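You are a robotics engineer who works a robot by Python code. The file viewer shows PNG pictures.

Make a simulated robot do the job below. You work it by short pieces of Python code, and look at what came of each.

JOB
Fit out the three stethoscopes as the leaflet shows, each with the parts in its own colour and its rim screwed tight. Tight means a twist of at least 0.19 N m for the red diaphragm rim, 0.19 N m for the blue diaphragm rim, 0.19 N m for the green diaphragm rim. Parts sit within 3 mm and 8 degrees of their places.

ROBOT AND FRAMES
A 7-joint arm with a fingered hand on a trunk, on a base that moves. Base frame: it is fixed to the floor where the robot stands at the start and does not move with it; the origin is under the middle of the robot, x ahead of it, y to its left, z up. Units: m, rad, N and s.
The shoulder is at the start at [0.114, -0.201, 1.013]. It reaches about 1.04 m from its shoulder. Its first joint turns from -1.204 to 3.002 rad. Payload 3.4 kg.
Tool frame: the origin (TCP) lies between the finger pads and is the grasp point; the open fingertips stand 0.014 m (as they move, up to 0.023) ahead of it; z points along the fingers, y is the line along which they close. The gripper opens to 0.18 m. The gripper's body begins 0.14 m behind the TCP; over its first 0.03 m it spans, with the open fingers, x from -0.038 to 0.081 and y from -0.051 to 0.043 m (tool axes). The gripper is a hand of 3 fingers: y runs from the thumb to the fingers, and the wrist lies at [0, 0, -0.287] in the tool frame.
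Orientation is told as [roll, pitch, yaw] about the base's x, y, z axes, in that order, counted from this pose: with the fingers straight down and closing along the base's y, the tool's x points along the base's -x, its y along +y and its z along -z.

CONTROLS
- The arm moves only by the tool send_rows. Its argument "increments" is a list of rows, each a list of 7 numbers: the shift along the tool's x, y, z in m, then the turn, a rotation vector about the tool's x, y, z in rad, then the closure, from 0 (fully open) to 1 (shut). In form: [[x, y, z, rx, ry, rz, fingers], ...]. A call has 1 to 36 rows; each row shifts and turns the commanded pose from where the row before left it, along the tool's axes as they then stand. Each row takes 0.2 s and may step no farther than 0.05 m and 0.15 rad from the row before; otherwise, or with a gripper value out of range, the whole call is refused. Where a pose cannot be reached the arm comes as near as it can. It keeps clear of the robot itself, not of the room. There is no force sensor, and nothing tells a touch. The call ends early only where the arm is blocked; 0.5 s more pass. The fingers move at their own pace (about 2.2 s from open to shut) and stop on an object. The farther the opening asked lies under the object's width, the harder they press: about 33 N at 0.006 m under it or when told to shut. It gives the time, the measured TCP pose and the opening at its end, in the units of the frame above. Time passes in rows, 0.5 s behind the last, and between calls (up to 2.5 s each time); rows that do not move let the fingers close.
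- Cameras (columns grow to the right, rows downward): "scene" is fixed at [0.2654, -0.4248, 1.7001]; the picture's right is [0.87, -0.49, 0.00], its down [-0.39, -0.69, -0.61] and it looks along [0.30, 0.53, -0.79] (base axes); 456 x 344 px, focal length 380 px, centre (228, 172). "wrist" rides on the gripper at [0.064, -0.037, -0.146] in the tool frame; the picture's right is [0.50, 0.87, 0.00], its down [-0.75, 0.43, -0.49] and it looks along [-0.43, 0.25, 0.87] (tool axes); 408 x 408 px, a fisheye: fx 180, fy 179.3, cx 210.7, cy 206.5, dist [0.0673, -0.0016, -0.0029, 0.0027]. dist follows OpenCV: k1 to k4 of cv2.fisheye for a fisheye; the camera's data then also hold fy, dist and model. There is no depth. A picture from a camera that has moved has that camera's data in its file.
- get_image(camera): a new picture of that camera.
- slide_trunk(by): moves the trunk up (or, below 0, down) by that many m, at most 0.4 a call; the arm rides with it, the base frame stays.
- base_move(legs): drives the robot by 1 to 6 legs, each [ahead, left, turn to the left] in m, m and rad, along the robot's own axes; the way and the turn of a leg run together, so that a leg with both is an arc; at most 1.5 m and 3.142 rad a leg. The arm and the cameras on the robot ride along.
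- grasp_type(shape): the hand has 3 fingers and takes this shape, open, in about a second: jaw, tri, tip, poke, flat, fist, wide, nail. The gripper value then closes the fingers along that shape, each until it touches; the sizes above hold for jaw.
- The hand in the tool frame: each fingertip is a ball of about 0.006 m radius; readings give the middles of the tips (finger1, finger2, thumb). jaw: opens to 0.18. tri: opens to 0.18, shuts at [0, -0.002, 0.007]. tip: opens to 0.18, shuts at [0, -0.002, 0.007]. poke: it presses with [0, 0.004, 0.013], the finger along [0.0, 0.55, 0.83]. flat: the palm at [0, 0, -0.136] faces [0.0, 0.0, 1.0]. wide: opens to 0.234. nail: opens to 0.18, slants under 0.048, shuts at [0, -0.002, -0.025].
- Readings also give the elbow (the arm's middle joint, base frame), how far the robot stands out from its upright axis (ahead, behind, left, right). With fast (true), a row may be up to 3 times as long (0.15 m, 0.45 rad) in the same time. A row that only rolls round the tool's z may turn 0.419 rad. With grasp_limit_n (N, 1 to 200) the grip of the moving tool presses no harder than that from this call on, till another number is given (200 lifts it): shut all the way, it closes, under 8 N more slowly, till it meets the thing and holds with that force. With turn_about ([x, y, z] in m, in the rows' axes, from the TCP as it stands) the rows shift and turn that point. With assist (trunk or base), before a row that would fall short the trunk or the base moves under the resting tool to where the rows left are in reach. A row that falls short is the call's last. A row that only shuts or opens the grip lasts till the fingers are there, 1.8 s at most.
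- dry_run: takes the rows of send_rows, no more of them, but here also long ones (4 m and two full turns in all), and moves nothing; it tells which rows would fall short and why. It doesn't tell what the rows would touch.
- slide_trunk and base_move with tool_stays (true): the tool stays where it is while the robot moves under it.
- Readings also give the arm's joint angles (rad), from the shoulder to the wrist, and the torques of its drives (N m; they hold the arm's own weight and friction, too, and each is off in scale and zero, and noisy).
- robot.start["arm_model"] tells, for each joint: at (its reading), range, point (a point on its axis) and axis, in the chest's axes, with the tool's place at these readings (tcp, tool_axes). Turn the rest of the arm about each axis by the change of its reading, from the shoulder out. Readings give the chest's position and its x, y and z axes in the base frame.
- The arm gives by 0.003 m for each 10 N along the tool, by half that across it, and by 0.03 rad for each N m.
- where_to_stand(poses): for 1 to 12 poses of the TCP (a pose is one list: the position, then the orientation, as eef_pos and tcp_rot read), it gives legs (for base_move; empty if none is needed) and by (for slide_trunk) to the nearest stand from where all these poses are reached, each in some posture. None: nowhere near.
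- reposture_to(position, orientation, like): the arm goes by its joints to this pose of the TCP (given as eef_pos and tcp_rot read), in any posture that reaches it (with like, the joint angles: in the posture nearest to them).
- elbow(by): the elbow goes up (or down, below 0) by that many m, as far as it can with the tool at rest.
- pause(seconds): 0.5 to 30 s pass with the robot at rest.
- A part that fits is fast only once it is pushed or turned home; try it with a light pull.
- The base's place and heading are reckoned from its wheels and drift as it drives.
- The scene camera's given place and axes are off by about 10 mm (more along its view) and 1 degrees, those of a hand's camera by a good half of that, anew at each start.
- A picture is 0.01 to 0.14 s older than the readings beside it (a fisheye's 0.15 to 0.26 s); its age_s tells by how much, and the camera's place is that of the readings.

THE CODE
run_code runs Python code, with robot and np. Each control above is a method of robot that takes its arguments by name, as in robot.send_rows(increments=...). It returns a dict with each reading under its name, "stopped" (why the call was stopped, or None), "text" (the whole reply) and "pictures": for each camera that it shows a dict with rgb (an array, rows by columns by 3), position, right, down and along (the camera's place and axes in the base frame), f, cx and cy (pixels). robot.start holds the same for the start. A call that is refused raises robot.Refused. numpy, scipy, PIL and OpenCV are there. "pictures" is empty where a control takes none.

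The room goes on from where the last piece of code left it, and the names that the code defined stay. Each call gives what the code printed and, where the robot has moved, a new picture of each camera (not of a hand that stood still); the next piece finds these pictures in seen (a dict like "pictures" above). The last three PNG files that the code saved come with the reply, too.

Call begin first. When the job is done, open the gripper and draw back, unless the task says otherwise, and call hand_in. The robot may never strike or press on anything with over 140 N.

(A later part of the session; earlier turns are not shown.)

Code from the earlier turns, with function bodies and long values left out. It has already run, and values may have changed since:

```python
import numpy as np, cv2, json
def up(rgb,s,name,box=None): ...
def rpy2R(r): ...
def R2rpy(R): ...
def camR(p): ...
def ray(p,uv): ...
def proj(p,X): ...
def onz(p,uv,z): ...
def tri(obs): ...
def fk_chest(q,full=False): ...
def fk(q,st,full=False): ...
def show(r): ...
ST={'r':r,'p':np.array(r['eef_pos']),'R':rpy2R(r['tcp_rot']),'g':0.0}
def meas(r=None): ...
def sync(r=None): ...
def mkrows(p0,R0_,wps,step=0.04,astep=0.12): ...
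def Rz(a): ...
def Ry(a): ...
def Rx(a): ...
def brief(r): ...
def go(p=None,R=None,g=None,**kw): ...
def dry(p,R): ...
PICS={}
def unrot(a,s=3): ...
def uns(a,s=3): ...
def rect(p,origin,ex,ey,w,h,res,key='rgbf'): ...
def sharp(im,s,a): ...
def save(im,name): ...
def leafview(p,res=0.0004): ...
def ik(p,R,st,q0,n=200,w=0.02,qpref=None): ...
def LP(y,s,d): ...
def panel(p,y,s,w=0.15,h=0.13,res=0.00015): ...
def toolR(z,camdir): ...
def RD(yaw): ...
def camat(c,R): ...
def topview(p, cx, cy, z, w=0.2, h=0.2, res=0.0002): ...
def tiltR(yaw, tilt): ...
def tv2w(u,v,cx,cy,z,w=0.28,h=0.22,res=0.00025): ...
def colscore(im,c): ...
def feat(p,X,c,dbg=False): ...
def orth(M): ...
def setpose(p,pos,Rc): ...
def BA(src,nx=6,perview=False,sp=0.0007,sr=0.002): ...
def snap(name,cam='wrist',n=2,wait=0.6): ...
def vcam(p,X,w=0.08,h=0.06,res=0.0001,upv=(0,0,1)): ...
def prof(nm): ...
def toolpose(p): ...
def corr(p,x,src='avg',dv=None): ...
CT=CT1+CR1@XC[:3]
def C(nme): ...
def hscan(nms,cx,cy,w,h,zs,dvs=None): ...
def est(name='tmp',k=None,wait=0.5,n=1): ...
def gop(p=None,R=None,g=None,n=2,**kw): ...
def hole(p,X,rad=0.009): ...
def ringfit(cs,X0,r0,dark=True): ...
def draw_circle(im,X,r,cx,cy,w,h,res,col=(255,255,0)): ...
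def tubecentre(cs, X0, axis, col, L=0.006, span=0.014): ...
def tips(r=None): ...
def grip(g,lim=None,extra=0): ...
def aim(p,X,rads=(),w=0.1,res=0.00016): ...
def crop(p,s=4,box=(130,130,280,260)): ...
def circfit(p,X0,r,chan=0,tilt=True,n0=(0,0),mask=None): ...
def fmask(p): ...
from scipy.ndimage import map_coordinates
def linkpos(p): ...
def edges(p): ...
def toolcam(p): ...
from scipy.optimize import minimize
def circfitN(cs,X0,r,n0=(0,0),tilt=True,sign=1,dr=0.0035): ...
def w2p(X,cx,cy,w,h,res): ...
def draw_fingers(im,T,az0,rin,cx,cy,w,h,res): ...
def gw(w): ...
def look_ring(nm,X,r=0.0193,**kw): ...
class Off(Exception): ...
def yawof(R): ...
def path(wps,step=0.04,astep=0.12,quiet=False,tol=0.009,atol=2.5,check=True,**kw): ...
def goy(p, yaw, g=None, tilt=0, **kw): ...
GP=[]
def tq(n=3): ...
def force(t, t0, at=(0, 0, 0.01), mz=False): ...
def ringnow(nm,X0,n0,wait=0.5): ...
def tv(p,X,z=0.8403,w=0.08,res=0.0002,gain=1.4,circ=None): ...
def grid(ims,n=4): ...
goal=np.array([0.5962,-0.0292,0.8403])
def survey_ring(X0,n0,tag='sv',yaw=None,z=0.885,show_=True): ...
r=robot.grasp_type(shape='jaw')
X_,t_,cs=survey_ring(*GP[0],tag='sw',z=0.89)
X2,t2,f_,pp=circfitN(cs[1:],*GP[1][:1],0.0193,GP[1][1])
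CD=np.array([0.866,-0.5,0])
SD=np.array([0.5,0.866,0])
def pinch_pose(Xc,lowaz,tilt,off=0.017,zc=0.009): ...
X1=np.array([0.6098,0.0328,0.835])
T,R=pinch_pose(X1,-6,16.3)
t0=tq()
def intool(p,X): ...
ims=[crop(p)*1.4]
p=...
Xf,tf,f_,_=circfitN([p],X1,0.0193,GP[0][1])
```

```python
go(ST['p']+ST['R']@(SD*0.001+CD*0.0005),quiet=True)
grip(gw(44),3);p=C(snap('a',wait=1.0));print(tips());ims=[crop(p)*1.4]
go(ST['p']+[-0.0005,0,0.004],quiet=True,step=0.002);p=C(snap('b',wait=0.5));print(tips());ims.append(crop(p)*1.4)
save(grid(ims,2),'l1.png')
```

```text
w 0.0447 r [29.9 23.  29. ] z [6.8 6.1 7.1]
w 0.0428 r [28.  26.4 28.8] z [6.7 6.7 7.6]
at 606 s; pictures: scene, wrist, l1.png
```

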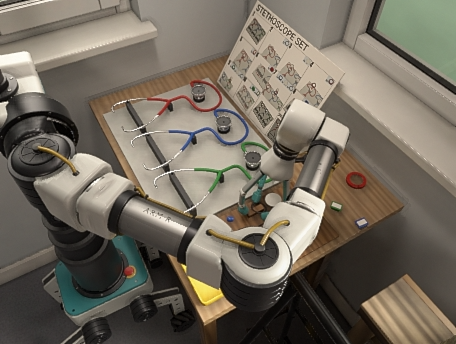

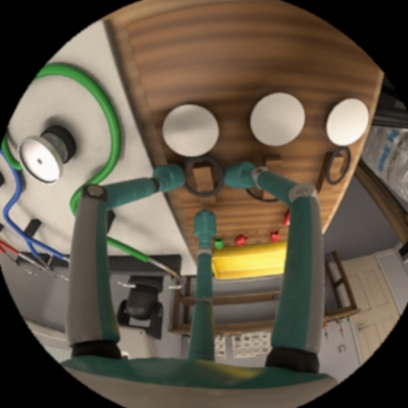

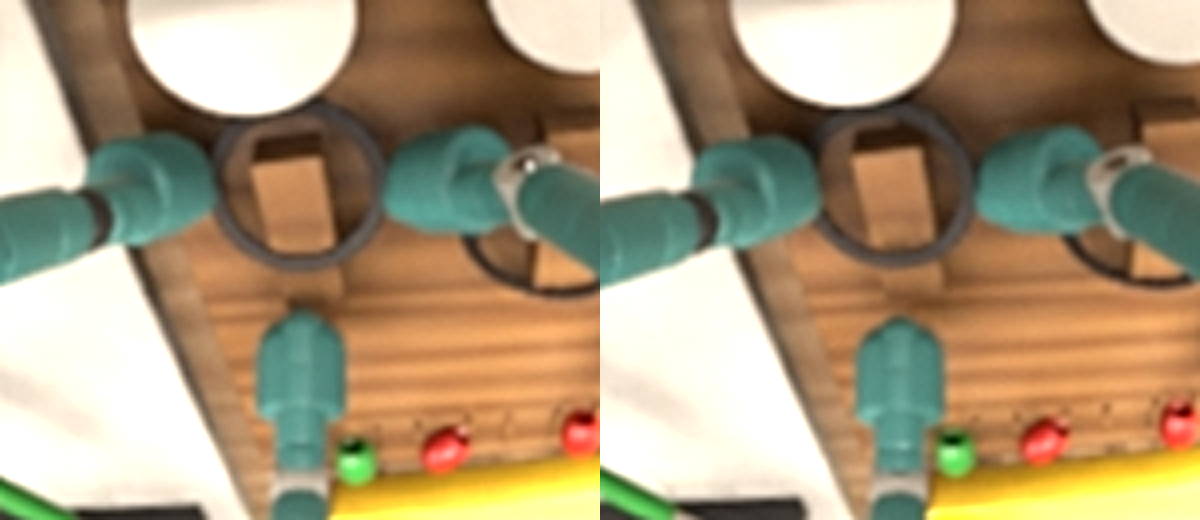

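```python
go(ST['p']+[-0.001,0,0.005],quiet=True,step=0.002);p=C(snap('c',wait=0.5));print(tips());ims.append(crop(p)*1.4)
save(grid(ims,3),'l1.png')
```

```text
w 0.0428 r [28.  26.4 28.8] z [6.7 6.7 7.6]
at 608 s; pictures: scene, wrist, l1.png
```

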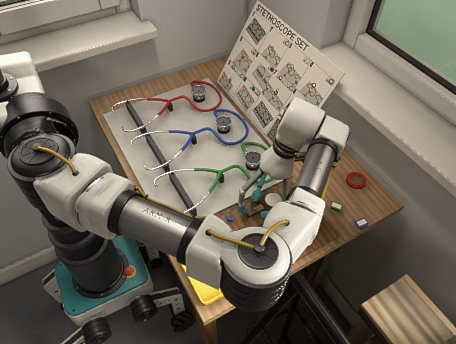

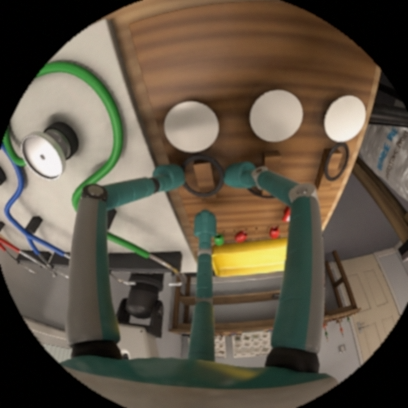

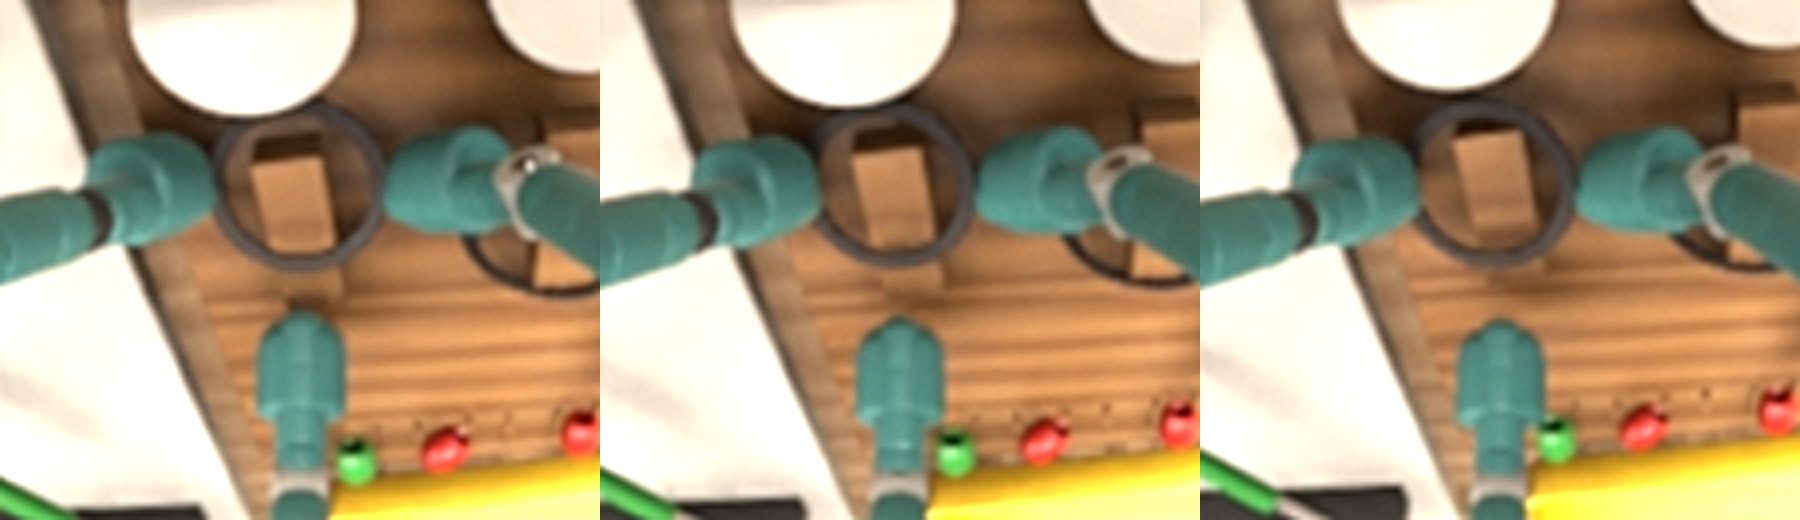

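```python
HELD=CD*0.017+np.array([0,0,0.009])
def hold_at(X,R): return np.array(X)-R@HELD
go(ST['p']+[-0.001,0,0.006],quiet=True,step=0.003)
R=RD(144);go(hold_at([0.596,0.034,0.850],R),R,quiet=True,step=0.004,astep=0.04)
def ring_in_tool(p,X0=None,n0=(0,0)):
    q=toolcam(p);X0=HELD if X0 is None else X0
    X_,t_,f_,pp=circfitN([q],X0,0.0193,n0);print('  in tool: cam-dir %.1f side %.1f z %.1f tilt'%(1000*X_@CD,1000*X_@SD,1000*X_[2]),np.round(np.degrees([t_@CD[:2],t_@SD[:2]]),1),round(float(f_),2));return X_,t_
p=C(snap('a'));ring_in_tool(p);ims=[crop(p)*1.4];print(tips())
P=ST['p'].copy();path([(P+d,R,ST['g']) for d in np.array([[0,0,0.01],[0,0,0],[0.004,0,0.003],[-0.004,0,0.003],[0,0.004,0.003],[0,-0.003,0.003],[0,0,0.012],[0,0,0]])],quiet=True)
p=C(snap('b',wait=3));ring_in_tool(p);ims.append(crop(p)*1.4);print(tips())
save(grid(ims,2),'l1.png')
```

```text
in tool: cam-dir 14.4 side -3.0 z 13.0 tilt [-13.8  -1.7] -0.43
w 0.0428 r [28.  26.4 28.8] z [6.7 6.7 7.6]
  in tool: cam-dir 14.2 side -2.7 z 12.4 tilt [-11.6   0.5] -0.42
w 0.0426 r [27.4 26.4 28.8] z [6.8 6.7 7.6]
at 616 s; pictures: scene, wrist, l1.png
```

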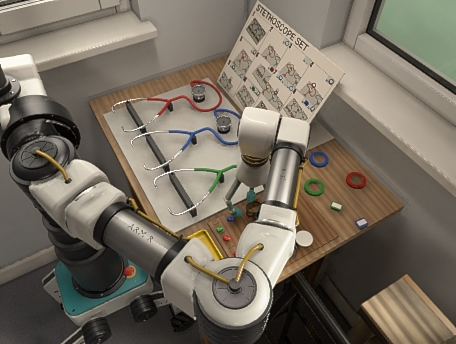

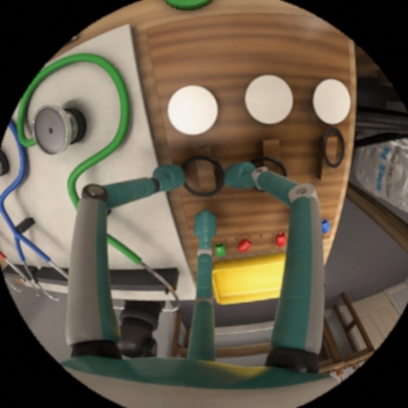

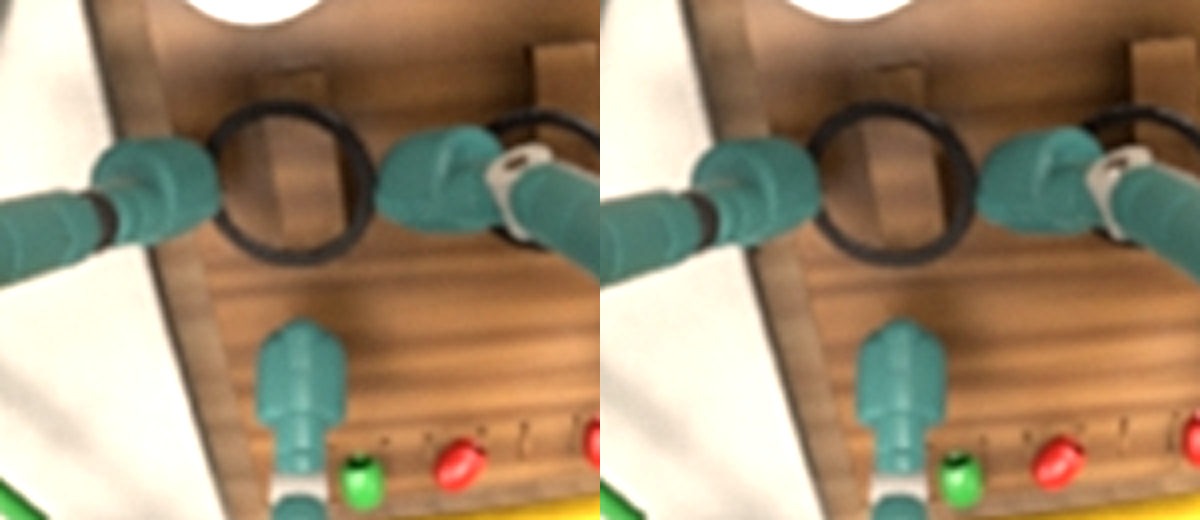

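```python
HELD=CD*0.0145-SD*0.0028+np.array([0,0,0.0125])
R=RD(158)
tgt=np.array([0.5945,0.0312,0.8403])
gop(hold_at(tgt+[0,0,0.007],R),R,n=2,astep=0.05);t0=tq(2);ims=[tv(C(snap('a',wait=0)),tgt,circ=(tgt,0.0214))]
for dz in (0.002,0.0005,-0.001):
    go(hold_at(tgt+[0,0,dz],R),quiet=True,step=0.002);F=force(tq(1),t0);p=C(snap('a',wait=0));print(dz,np.round(F,1),p['P']);ring_in_tool(p)
    ims.append(tv(p,tgt,circ=(tgt,0.0214)))
    if F[2]>1: break
save(grid(ims),'l1.png')
```

```text
gop [0.5805 0.0264 0.8598] [array([-0.7,  1.1, -0. ]), array([-0.6,  1.2, -0.3])] [ 0.13  0.28 -0.09] q [ 1.74  1.21 -1.67  2.03 -1.58  1.53 -0.37]
0.002 [-0.   0.1 -0.6] [0.581  0.0262 0.8546]
  in tool: cam-dir 13.6 side -2.2 z 13.6 tilt [-12.5  -2.6] -0.37
0.0005 [ 0.1  0.2 -0. ] [0.581  0.0266 0.8525]
  in tool: cam-dir 13.2 side -1.8 z 15.5 tilt [-17.5 -14.4] -0.38
-0.001 [-0.   0.2 -0.6] [0.5795 0.0269 0.8516]
  in tool: cam-dir 15.3 side -2.7 z 7.3 tilt [-25.  -5.] -0.35
at 625 s; pictures: scene, wrist, l1.png
```

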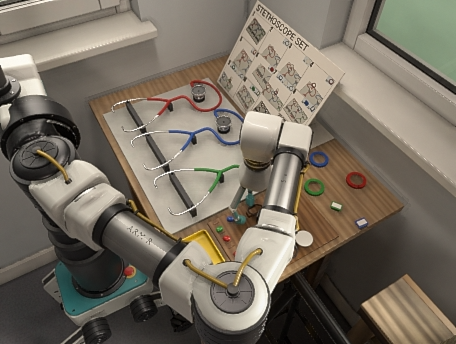

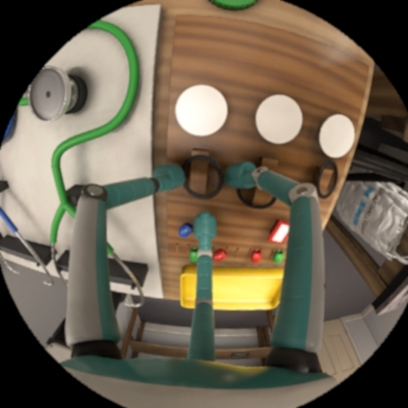

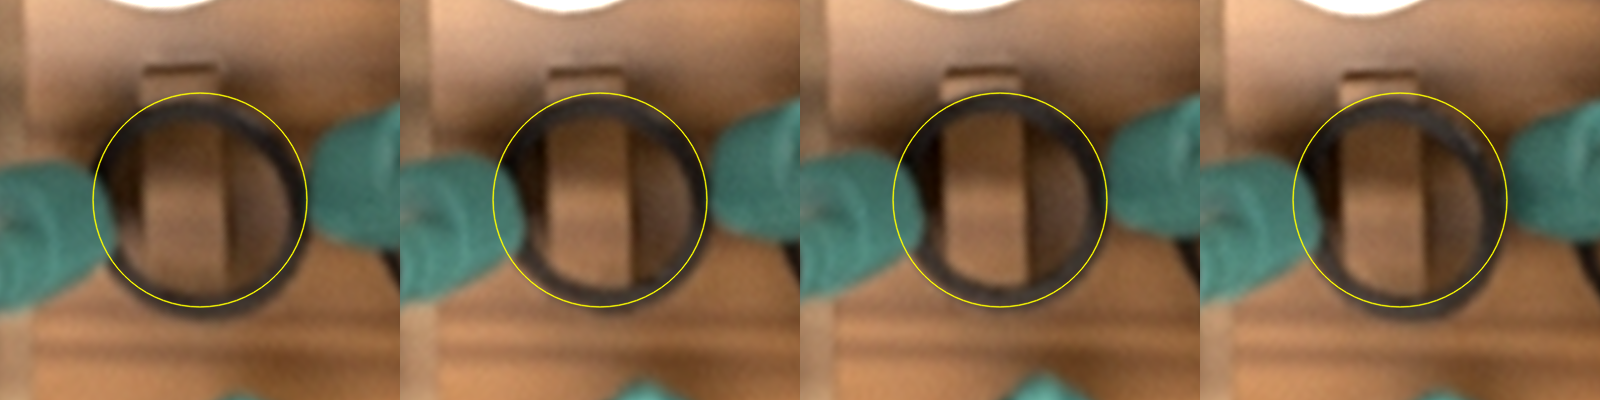

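```python
grip(gw(56));p=C(snap('a',wait=1));ims=[tv(p,tgt,circ=(tgt,0.0214))]
X_,t_,cs=survey_ring(tgt,(0,0),z=0.89);ims+=[tv(c,tgt,circ=(tgt,0.0214)) for c in cs];GP[0]=(X_,t_)
save(grid(ims),'l1.png')
```

```text
ring [0.5945 0.0301 0.8407] [-1.3 -0.3] -0.31 low az 102
at 633 s; pictures: scene, wrist, l1.png
```

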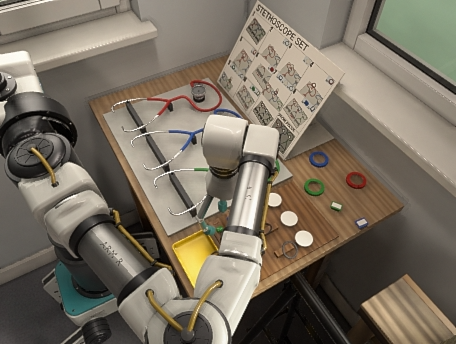

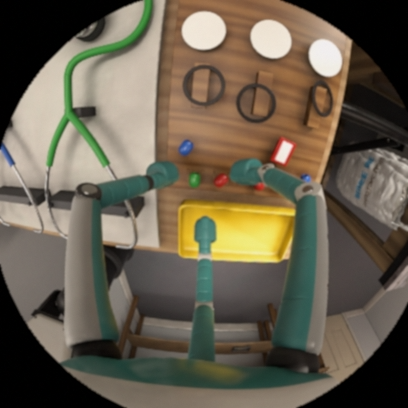

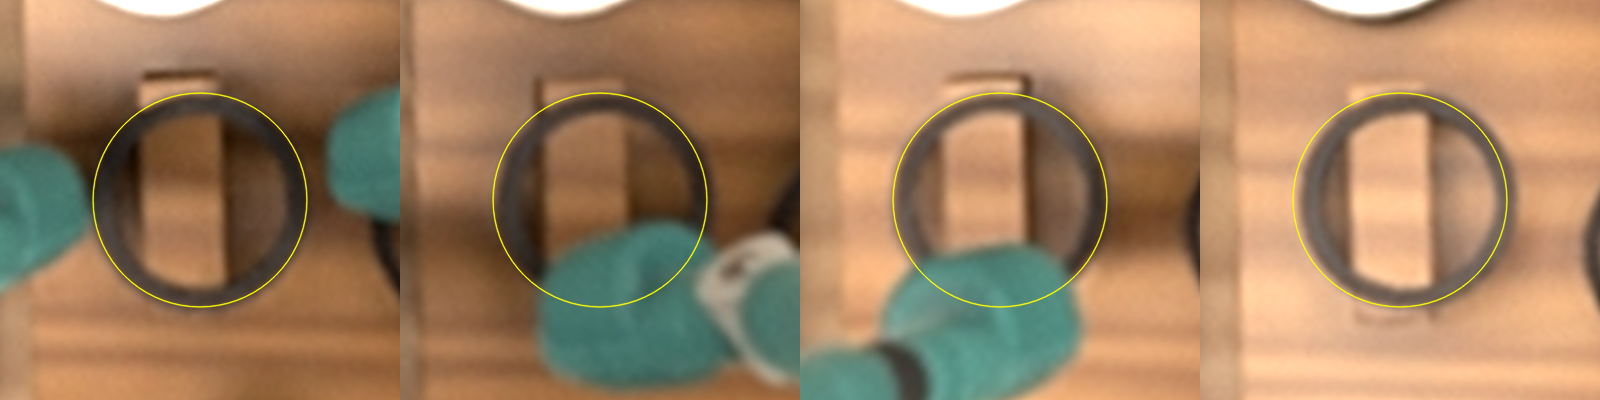

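```python
X1=np.array([0.5944,0.0304,0.8403])
T=X1+[0,-0.0005,0.0068];R=RD(180)
go(T+[0,0,0.04],R,gw(49),quiet=True)
gop(T+[0,0,0.015],R,n=3);t0=tq(2)
def flatring(p,X,r=0.0193,**kw):
    # level ring of known height: fit x,y only
    a=np.linspace(0,2*np.pi,120,endpoint=False);g=np.log(cv2.GaussianBlur(p['rgbf'].max(2),(0,0),0.6)+10);dr=kw.get('dr',0.0035)
    def cost(z):
        s=0
        for rr,wt in ((r,1),(r-dr,-.5),(r+dr,-.5)):
            uv=proj(p,np.c_[z[0]/1000+rr*np.cos(a),z[1]/1000+rr*np.sin(a),np.full(120,X[2])]);s+=wt*map_coordinates(g,[uv[:,1],uv[:,0]],order=1).mean()
        return s
    s=minimize(cost,np.array(X[:2])*1000,method='Powell',options={'xtol':0.01,'ftol':1e-7});return np.r_[s.x/1000,X[2]]
p=C(snap('a',wait=0));d=flatring(p,X1)-p['P'];print('ring rel TCP',np.round(d*1000,1))
go(np.r_[ST['p'][:2]+d[:2]+[0,-0.0005],T[2]+0.004],quiet=True,step=0.004)
go([*ST['p'][:2],T[2]],quiet=True,step=0.002);F=force(tq(1),t0)
p=C(snap('a',wait=0));d=flatring(p,X1)-p['P'];print('ring rel TCP',np.round(d*1000,1),np.round(F,1));ims=[crop(p)*1.4]
save(grid(ims,1),'l1.png')
```

```text
gop [0.5944 0.0299 0.8621] [array([ 1. ,  0.2, -0.5]), array([ 0.3, -0.4,  0.5]), array([-0.1, -0.6,  0.2])] [-0.1  -0.02 -0.18] q [ 1.73  1.18 -1.67  1.98 -1.57  1.52 -0.77]
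ring rel TCP [  0.1   0.9 -21.9]
ring rel TCP [ 0.9  0.3 -6.8] [ 0.2 -0.1  0. ]
at 642 s; pictures: scene, wrist, l1.png
```

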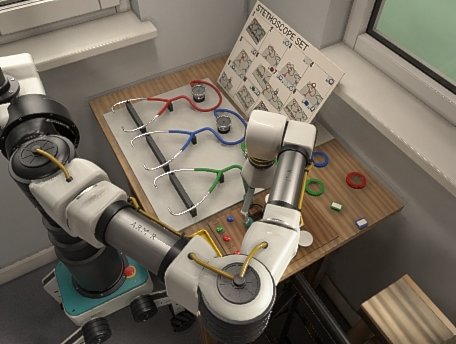

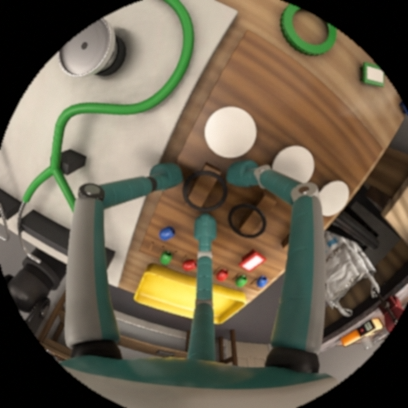

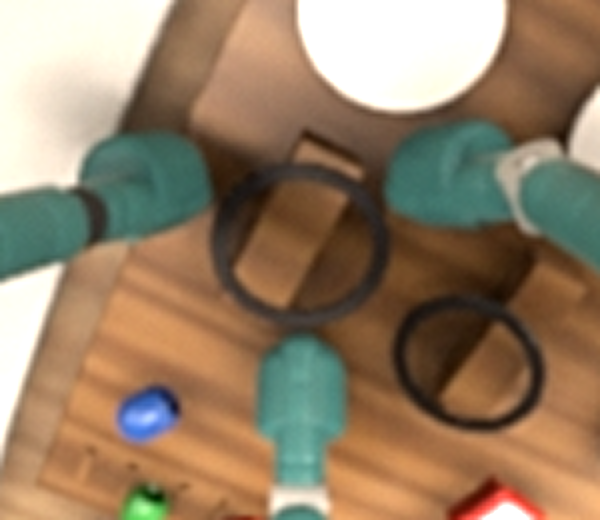

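```python
go(ST['p']+[0.0005,0,0],quiet=True)
grip(gw(37.5),2);p=C(snap('a',wait=1.0));print(tips());ring_in_tool(p,np.array([0,0,0.007]));ims.append(crop(p)*1.4)
go(ST['p']+[0,0,0.005],quiet=True,step=0.002);p=C(snap('b',wait=1.0));print(tips());ring_in_tool(p,np.array([0,0,0.007]));ims.append(crop(p)*1.4)
save(grid(ims,3),'l1.png')
```

```text
w 0.0359 r [25.4 23.6 24.4] z [8.2 7.1 8.2]
  in tool: cam-dir -6.8 side -1.4 z -1.1 tilt [  3.9 -18.6] -0.45
w 0.0359 r [25.4 23.6 24.4] z [8.2 7.1 8.2]
  in tool: cam-dir -5.1 side -0.8 z 4.6 tilt [-16.3   5.1] -0.32
at 646 s; pictures: scene, wrist, l1.png
```

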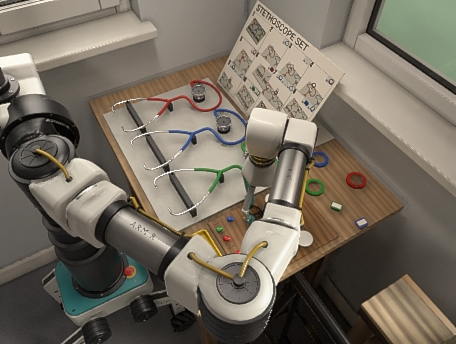

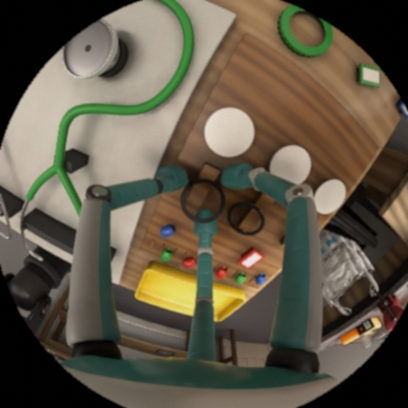

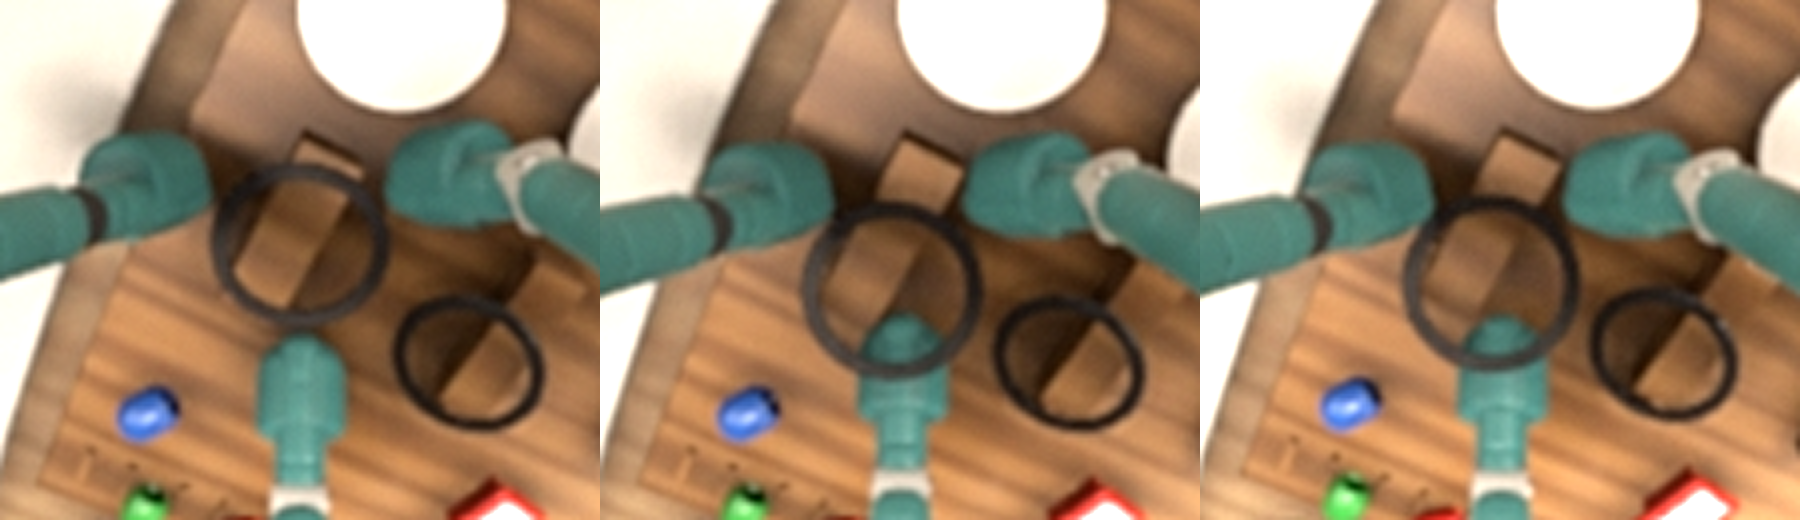

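```python
ims=[]
d=ST['R']@CD
for i in range(3):
    go(ST['p']+d*0.002,quiet=True,step=0.001);p=C(snap('a',wait=0.5));ring_in_tool(p,np.array([0,0,0.005])-CD*0.004,(-0.15,-0.25));ims.append(crop(p)*1.4)
save(grid(ims,3),'l1.png')
```

```text
in tool: cam-dir -5.8 side -2.0 z 1.2 tilt [  5.1 -23.6] -0.49
  in tool: cam-dir -6.2 side -1.5 z 0.2 tilt [  7.5 -20.2] -0.51
  in tool: cam-dir -6.5 side -1.6 z 0.8 tilt [  1.9 -30.9] -0.51
at 649 s; pictures: scene, wrist, l1.png
```

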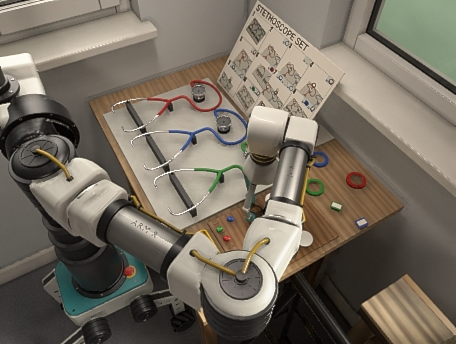

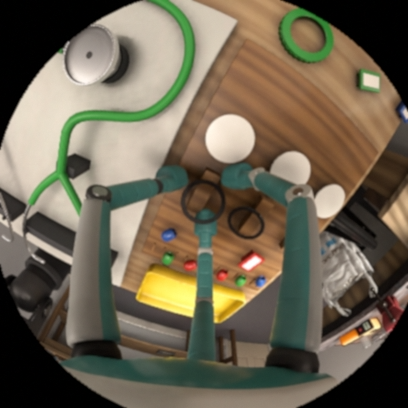

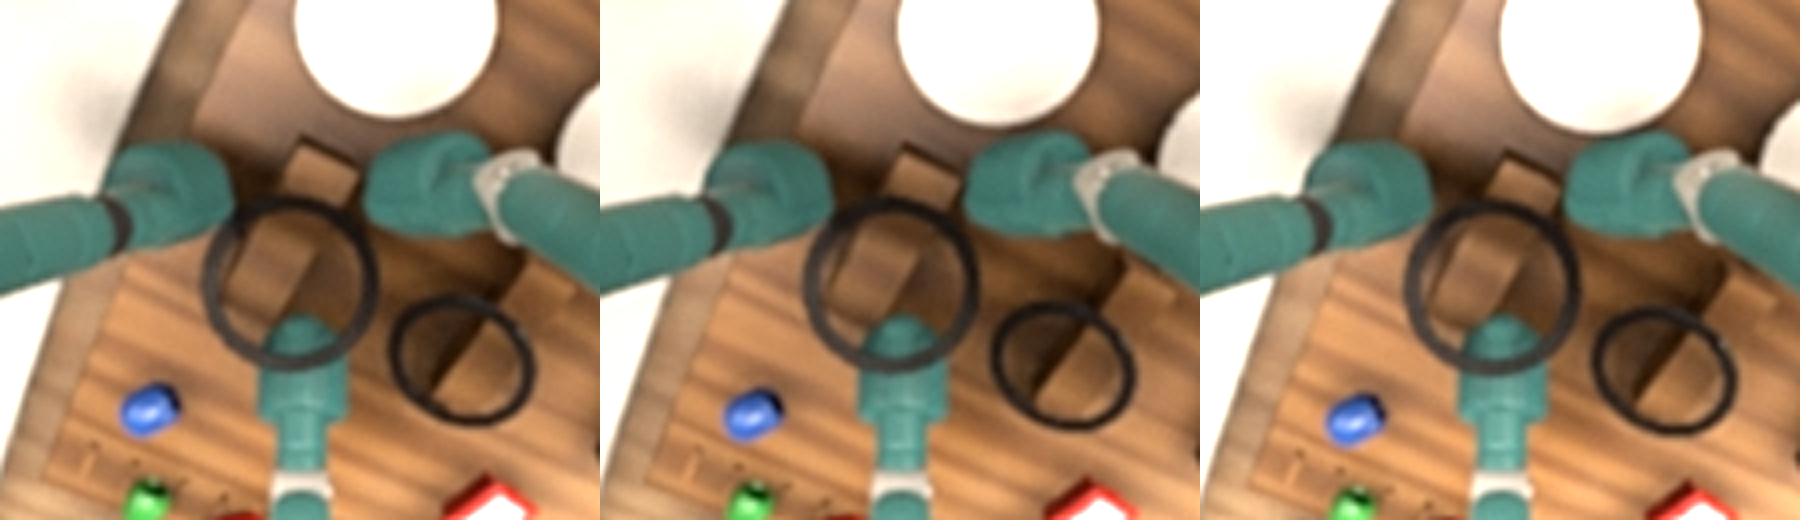

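```python
ims=[]
for w in (41,44.5,48,52,56,60):
    grip(gw(w));p=C(snap('a',wait=0.5));ims.append(crop(p,3)*1.4)
save(grid(ims,3),'l1.png');print(p['P'])
```

```text
[0.5998 0.0336 0.8525]
at 656 s; pictures: scene, wrist, l1.png
```

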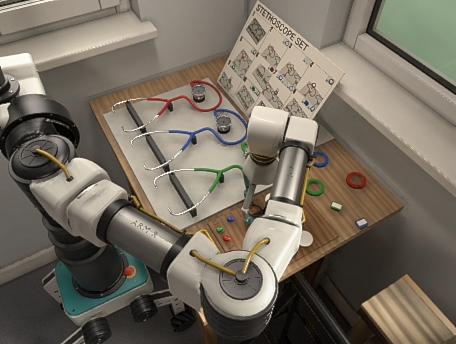

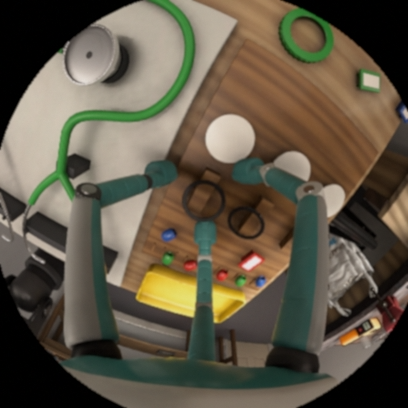

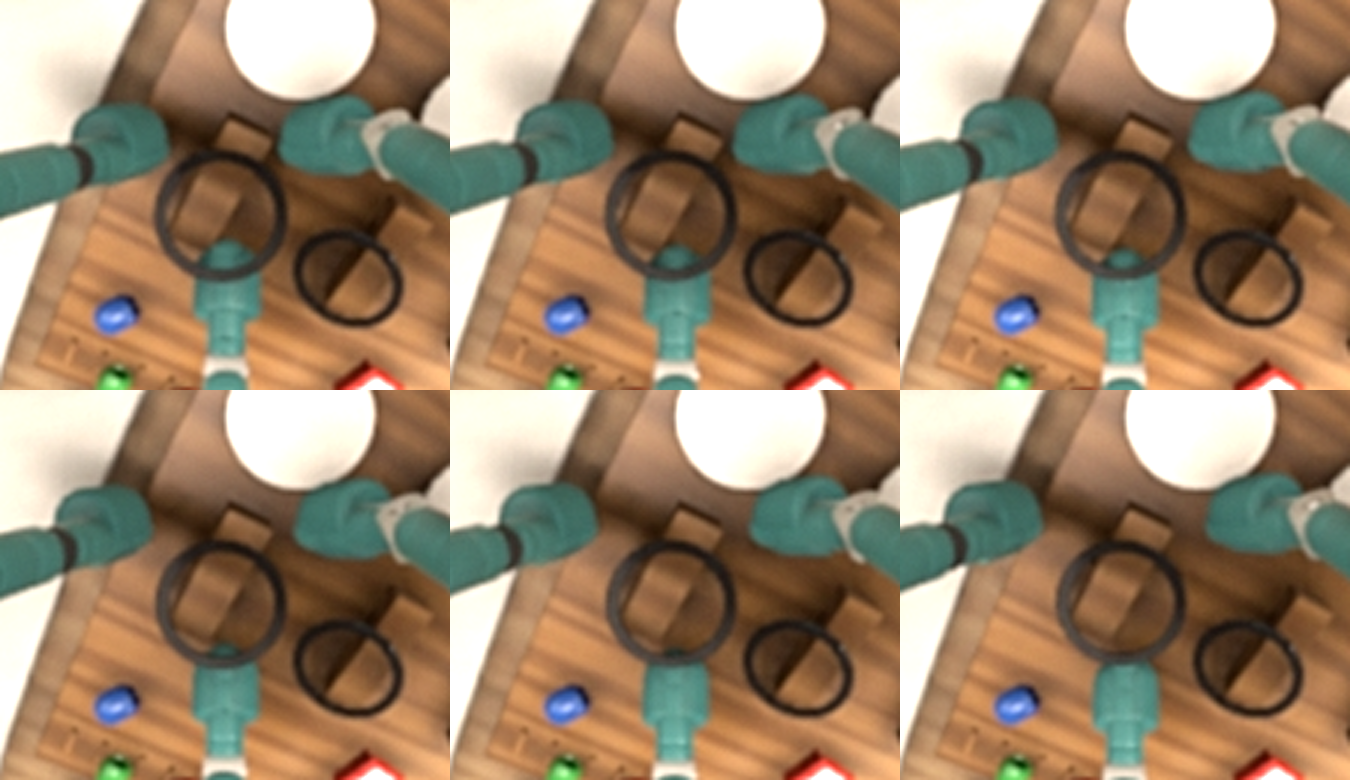

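```python
ims=[]
for w in (63.5,67,71):
    grip(gw(w));p=C(snap('a',wait=0.5));ims.append(crop(p,3)*1.4)
save(grid(ims,3),'l1.png')
X_,t_,cs=survey_ring([0.590,0.029,0.8403],(0,0),z=0.895);GP[0]=(X_,t_)
save(grid([tv(c,tgt,circ=(tgt,0.0214)) for c in [p]+cs]),'l2.png')
```

```text
ring [0.5896 0.0294 0.8386] [ 2.  -1.3] -0.3 low az 237
at 667 s; pictures: scene, wrist, l1.png, l2.png
```

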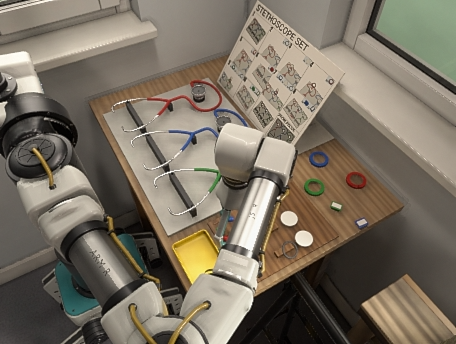

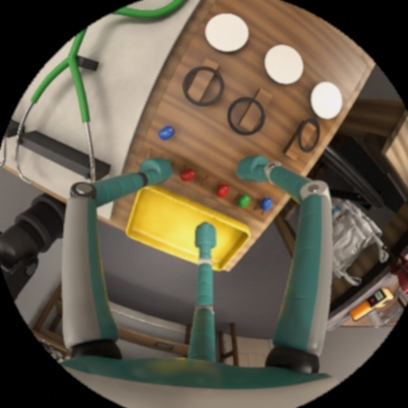

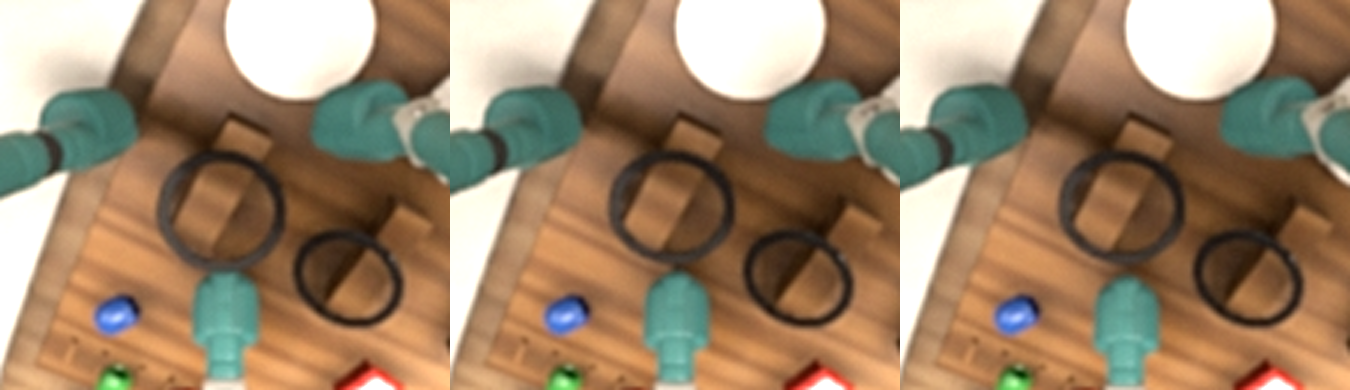

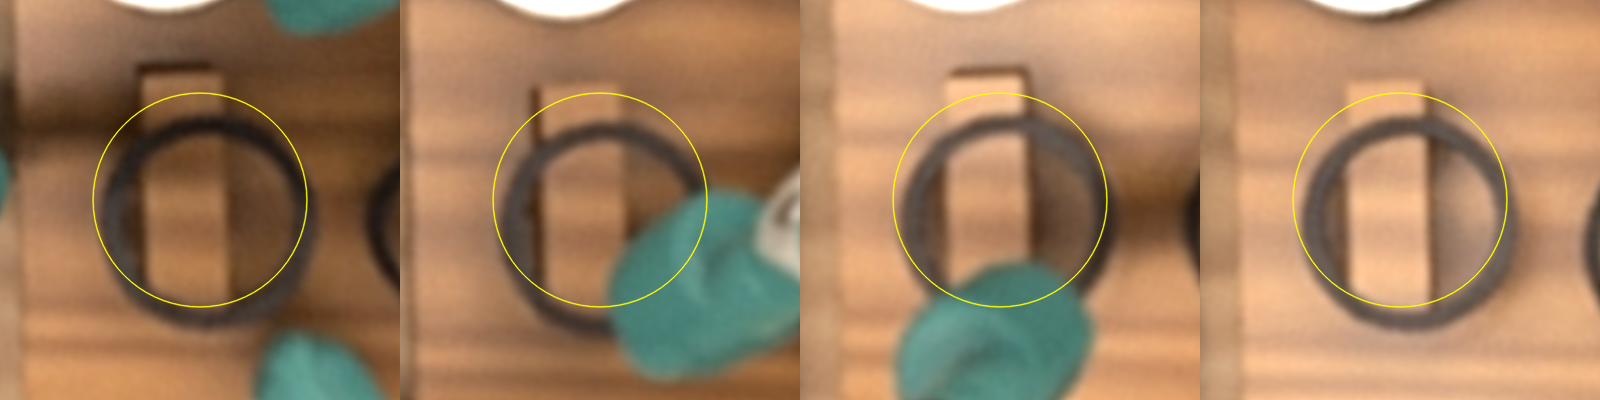

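```python
def gap(p):
    s=fmask(p)
    l=s[168:186,160:204].max(0);r_=s[168:186,206:250].max(0)
    a=160+np.clip((l-l[-3:].mean())/(l[:6].mean()-l[-3:].mean()),0,1).sum();b=250-np.clip((r_-r_[:3].mean())/(r_[-6:].mean()-r_[:3].mean()),0,1).sum()
    return round(a,1),round(b,1),round(b-a,1)
for k in ('jaw70','tip70','jaw80','tip80','tt858','g1a','g1b','g3a','pf877','pf875','pf873','pf871','pf869','pg878','pg876','pg873','pg870','pg867'):
    p=PICS[k];ft=np.array(p['st']['fingertips']);print(k,p['st']['gripper_width'],np.round(1000*np.hypot(ft[:,0],ft[:,1]),1),gap(p))
# draw the 6.3 mm balls over the fingers
ims=[]
for k in ('tip70','pg873','pf873'):
    p=toolcam(PICS[k]);im=cv2.resize(p['rgbf'],None,fx=6,fy=6,interpolation=cv2.INTER_CUBIC);im=np.clip(im*1.3,0,255).astype(np.uint8)
    ft=np.array(p['st']['fingertips']);rm=np.hypot(ft[:,0],ft[:,1]).mean()
    for az in (30,150,270):
        X=np.array([rm*np.cos(np.radians(az)),rm*np.sin(np.radians(az)),0.007]);uv=proj(p,X)*6+2.5;rr=0.0063/np.linalg.norm(X-CT)*180*6
        cv2.circle(im,(int(uv[0]*16),int(uv[1]*16)),int(rr*16),(255,255,0),1,cv2.LINE_AA,4)
    ims.append(im[6*150:6*245,6*155:6*255])
save(grid(ims,3),'l1.png')
```

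```text
jaw70 0.054 [33.8 34.  34.5] (np.float32(177.5), np.float32(230.8), np.float32(53.3))
tip70 0.0532 [33.5 33.2 34.2] (np.float32(177.4), np.float32(231.5), np.float32(54.1))
jaw80 0.0351 [24.3 22.7 23.9] (np.float32(186.7), np.float32(222.4), np.float32(35.8))
tip80 0.0358 [24.2 23.9 24.1] (np.float32(186.4), np.float32(222.5), np.float32(36.1))
tt858 0.0347 [24.5 24.8 23.6] (np.float32(187.4), np.float32(221.4), np.float32(34.0))
g1a 0.0507 [31.9 32.9 32.7] (np.float32(179.2), np.float32(229.0), np.float32(49.9))
g1b 0.0507 [31.9 32.9 32.7] (np.float32(179.7), np.float32(228.2), np.float32(48.5))
g3a 0.0468 [30.2 29.8 29.9] (np.float32(181.3), np.float32(228.1), np.float32(46.8))
pf877 0.0458 [28.6 28.6 29.9] (np.float32(183.2), np.float32(226.5), np.float32(43.3))
pf875 0.0475 [29.1 28.6 29.5] (np.float32(182.8), np.float32(226.2), np.float32(43.4))
pf873 0.0469 [27.7 28.5 30.1] (np.float32(182.3), np.float32(226.0), np.float32(43.7))
pf871 0.0484 [29.3 28.8 28.9] (np.float32(183.0), np.float32(226.8), np.float32(43.8))
pf869 0.0463 [30.2 30.  29. ] (np.float32(183.3), np.float32(226.2), np.float32(42.9))
pg878 0.0464 [31.2 27.8 28.8] (np.float32(181.0), np.float32(227.6), np.float32(46.6))
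pg876 0.046 [30.  28.9 28.5] (np.float32(180.7), np.float32(226.8), np.float32(46.2))
pg873 0.0453 [29.2 28.8 29.6] (np.float32(181.2), np.float32(226.9), np.float32(45.7))
pg870 0.0441 [29.6 28.7 27.5] (np.float32(182.2), np.float32(227.2), np.float32(44.9))
pg867 0.0436 [27.6 26.5 27.8] (np.float32(182.4), np.float32(226.2), np.float32(43.8))
at 667 s; pictures: l1.png
```

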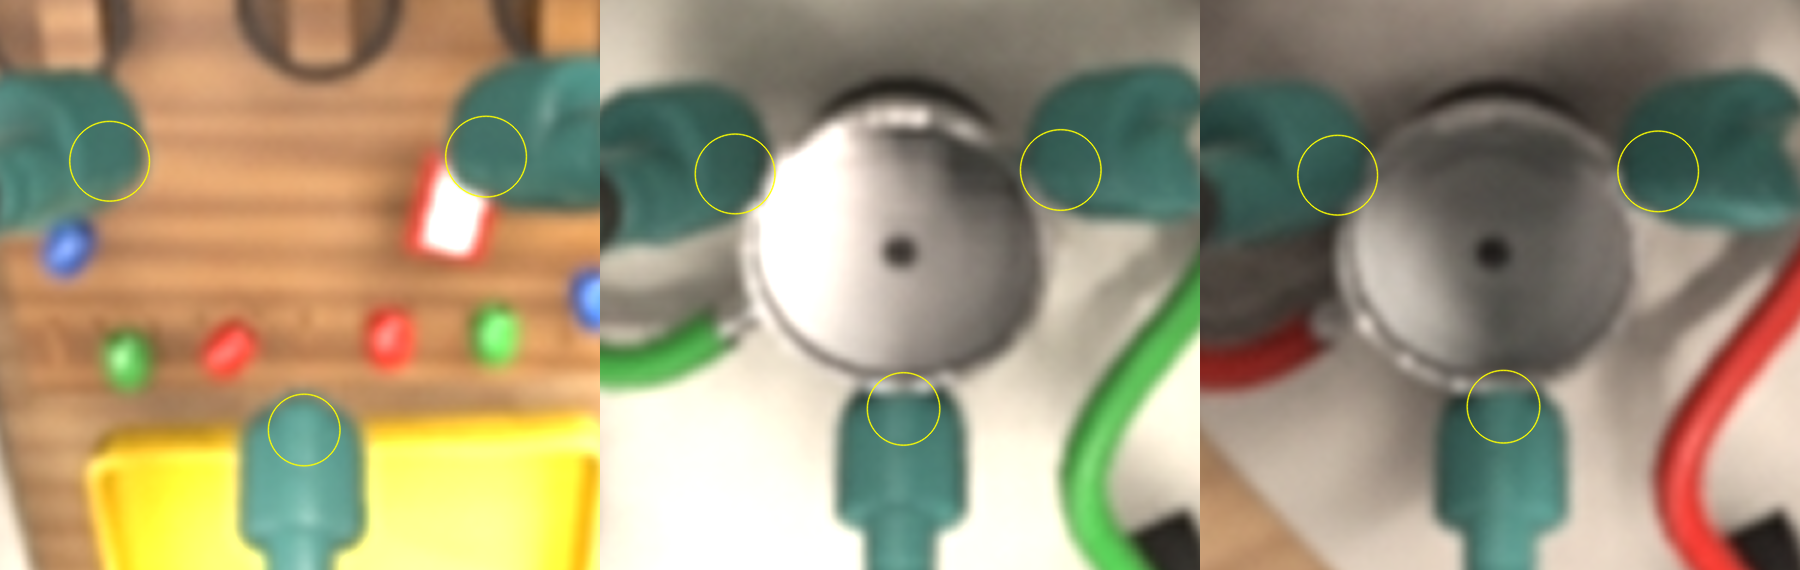

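```python
def center_on(X,fit,dz,bias=(0,0),n=2,tag='a'):
    # bring the TCP over X (as seen by the camera) and down to X_z+dz
    for i,h in enumerate((0.012,0.004,0.0)):
        if i==0: gop(np.array(X)+[0,0,dz+h],n=n)
        else: go([*ST['p'][:2],X[2]+dz+h],quiet=True,step=0.003)
        Rk=ST['R'].copy();e,rv=est(tag,k=0.0);p=C(tag);Xf=fit(p);d=Xf-p['P'];print('  rel TCP mm',np.round(d*1000,1),'z err %.1f'%(1000*e[2]))
        k=0.9 if i==0 else 0.6
        go(ST['p']+np.r_[k*(d[:2]+np.array(bias)),0],quiet=True)
    return p
X1=np.array([0.590,0.0293,0.8403])
go(X1+[0,0,0.05],RD(180),gw(49),quiet=True)
p=center_on(X1,lambda p:flatring(p,X1),0.010,bias=(0,-0.0003),n=3)
p=C(snap('a'));print(flatring(p,X1)-p['P']);ims=[crop(p)*1.4]
grip(gw(40.5),1);p=C(snap('a',wait=1.0));print(tips(),gap(p));ring_in_tool(p,np.array([0,0,0.01]));ims.append(crop(p)*1.4)
save(grid(ims,2),'l1.png')
```

```text
gop [0.59   0.0293 0.8623] [array([ 0.3, -2.3,  0. ]), array([-0.1,  1.5, -0.8]), array([-0.5,  0.5,  1. ])] [-0.05 -0.01 -0.22] q [ 1.71  1.19 -1.66  1.99 -1.58  1.52 -0.76]
  rel TCP mm [ -0.7   0.7 -21.6] z err -0.4
  rel TCP mm [ -0.2  -0.4 -14.3] z err 0.3
  rel TCP mm [  0.8  -0.9 -10. ] z err -0.0
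[ 0.0001  0.0004 -0.009 ]
w 0.0420 r [27.  27.9 26. ] z [7.7 7.3 7.5] (np.float32(187.1), np.float32(223.0), np.float32(35.9))
  in tool: cam-dir -0.8 side 0.6 z 9.8 tilt [ 2.6 -2.1] -0.39
at 679 s; pictures: scene, wrist, l1.png
```

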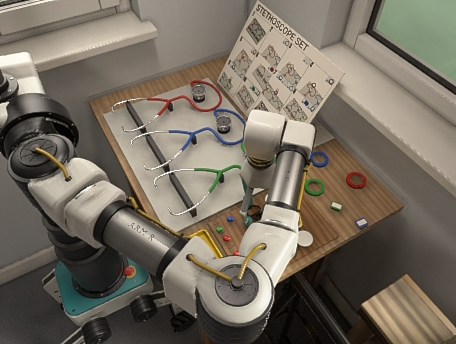

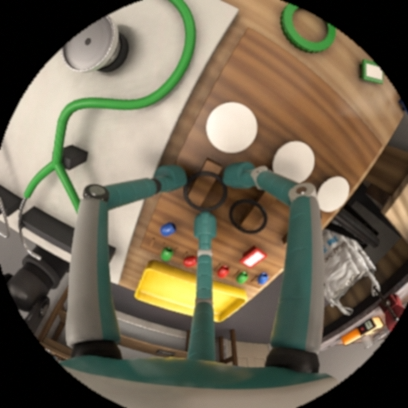

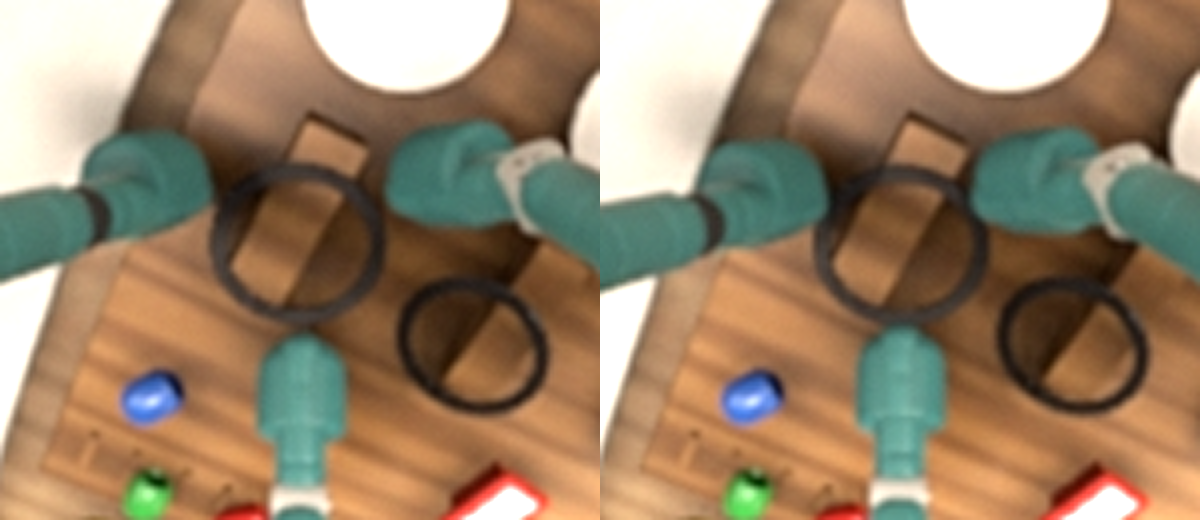

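```python
ims=ims[-1:]
for dz in (0.003,0.008):
    go(ST['p']+[0,0,dz],quiet=True,step=0.002);p=C(snap('a',wait=1.5));print(tips());ring_in_tool(p,np.array([0,0,0.01]));ims.append(crop(p)*1.4)
save(grid(ims,3),'l1.png')
```

```text
w 0.0411 r [26.2 28.  26. ] z [6.1 7.6 7.5]
  in tool: cam-dir -1.1 side 0.5 z 11.2 tilt [ 2.4 -3.4] -0.38
w 0.0419 r [26.2 28.1 26. ] z [6.1 6.4 7.5]
  in tool: cam-dir -0.3 side 0.2 z 9.8 tilt [ 1.  -4.1] -0.41
at 684 s; pictures: scene, wrist, l1.png
```

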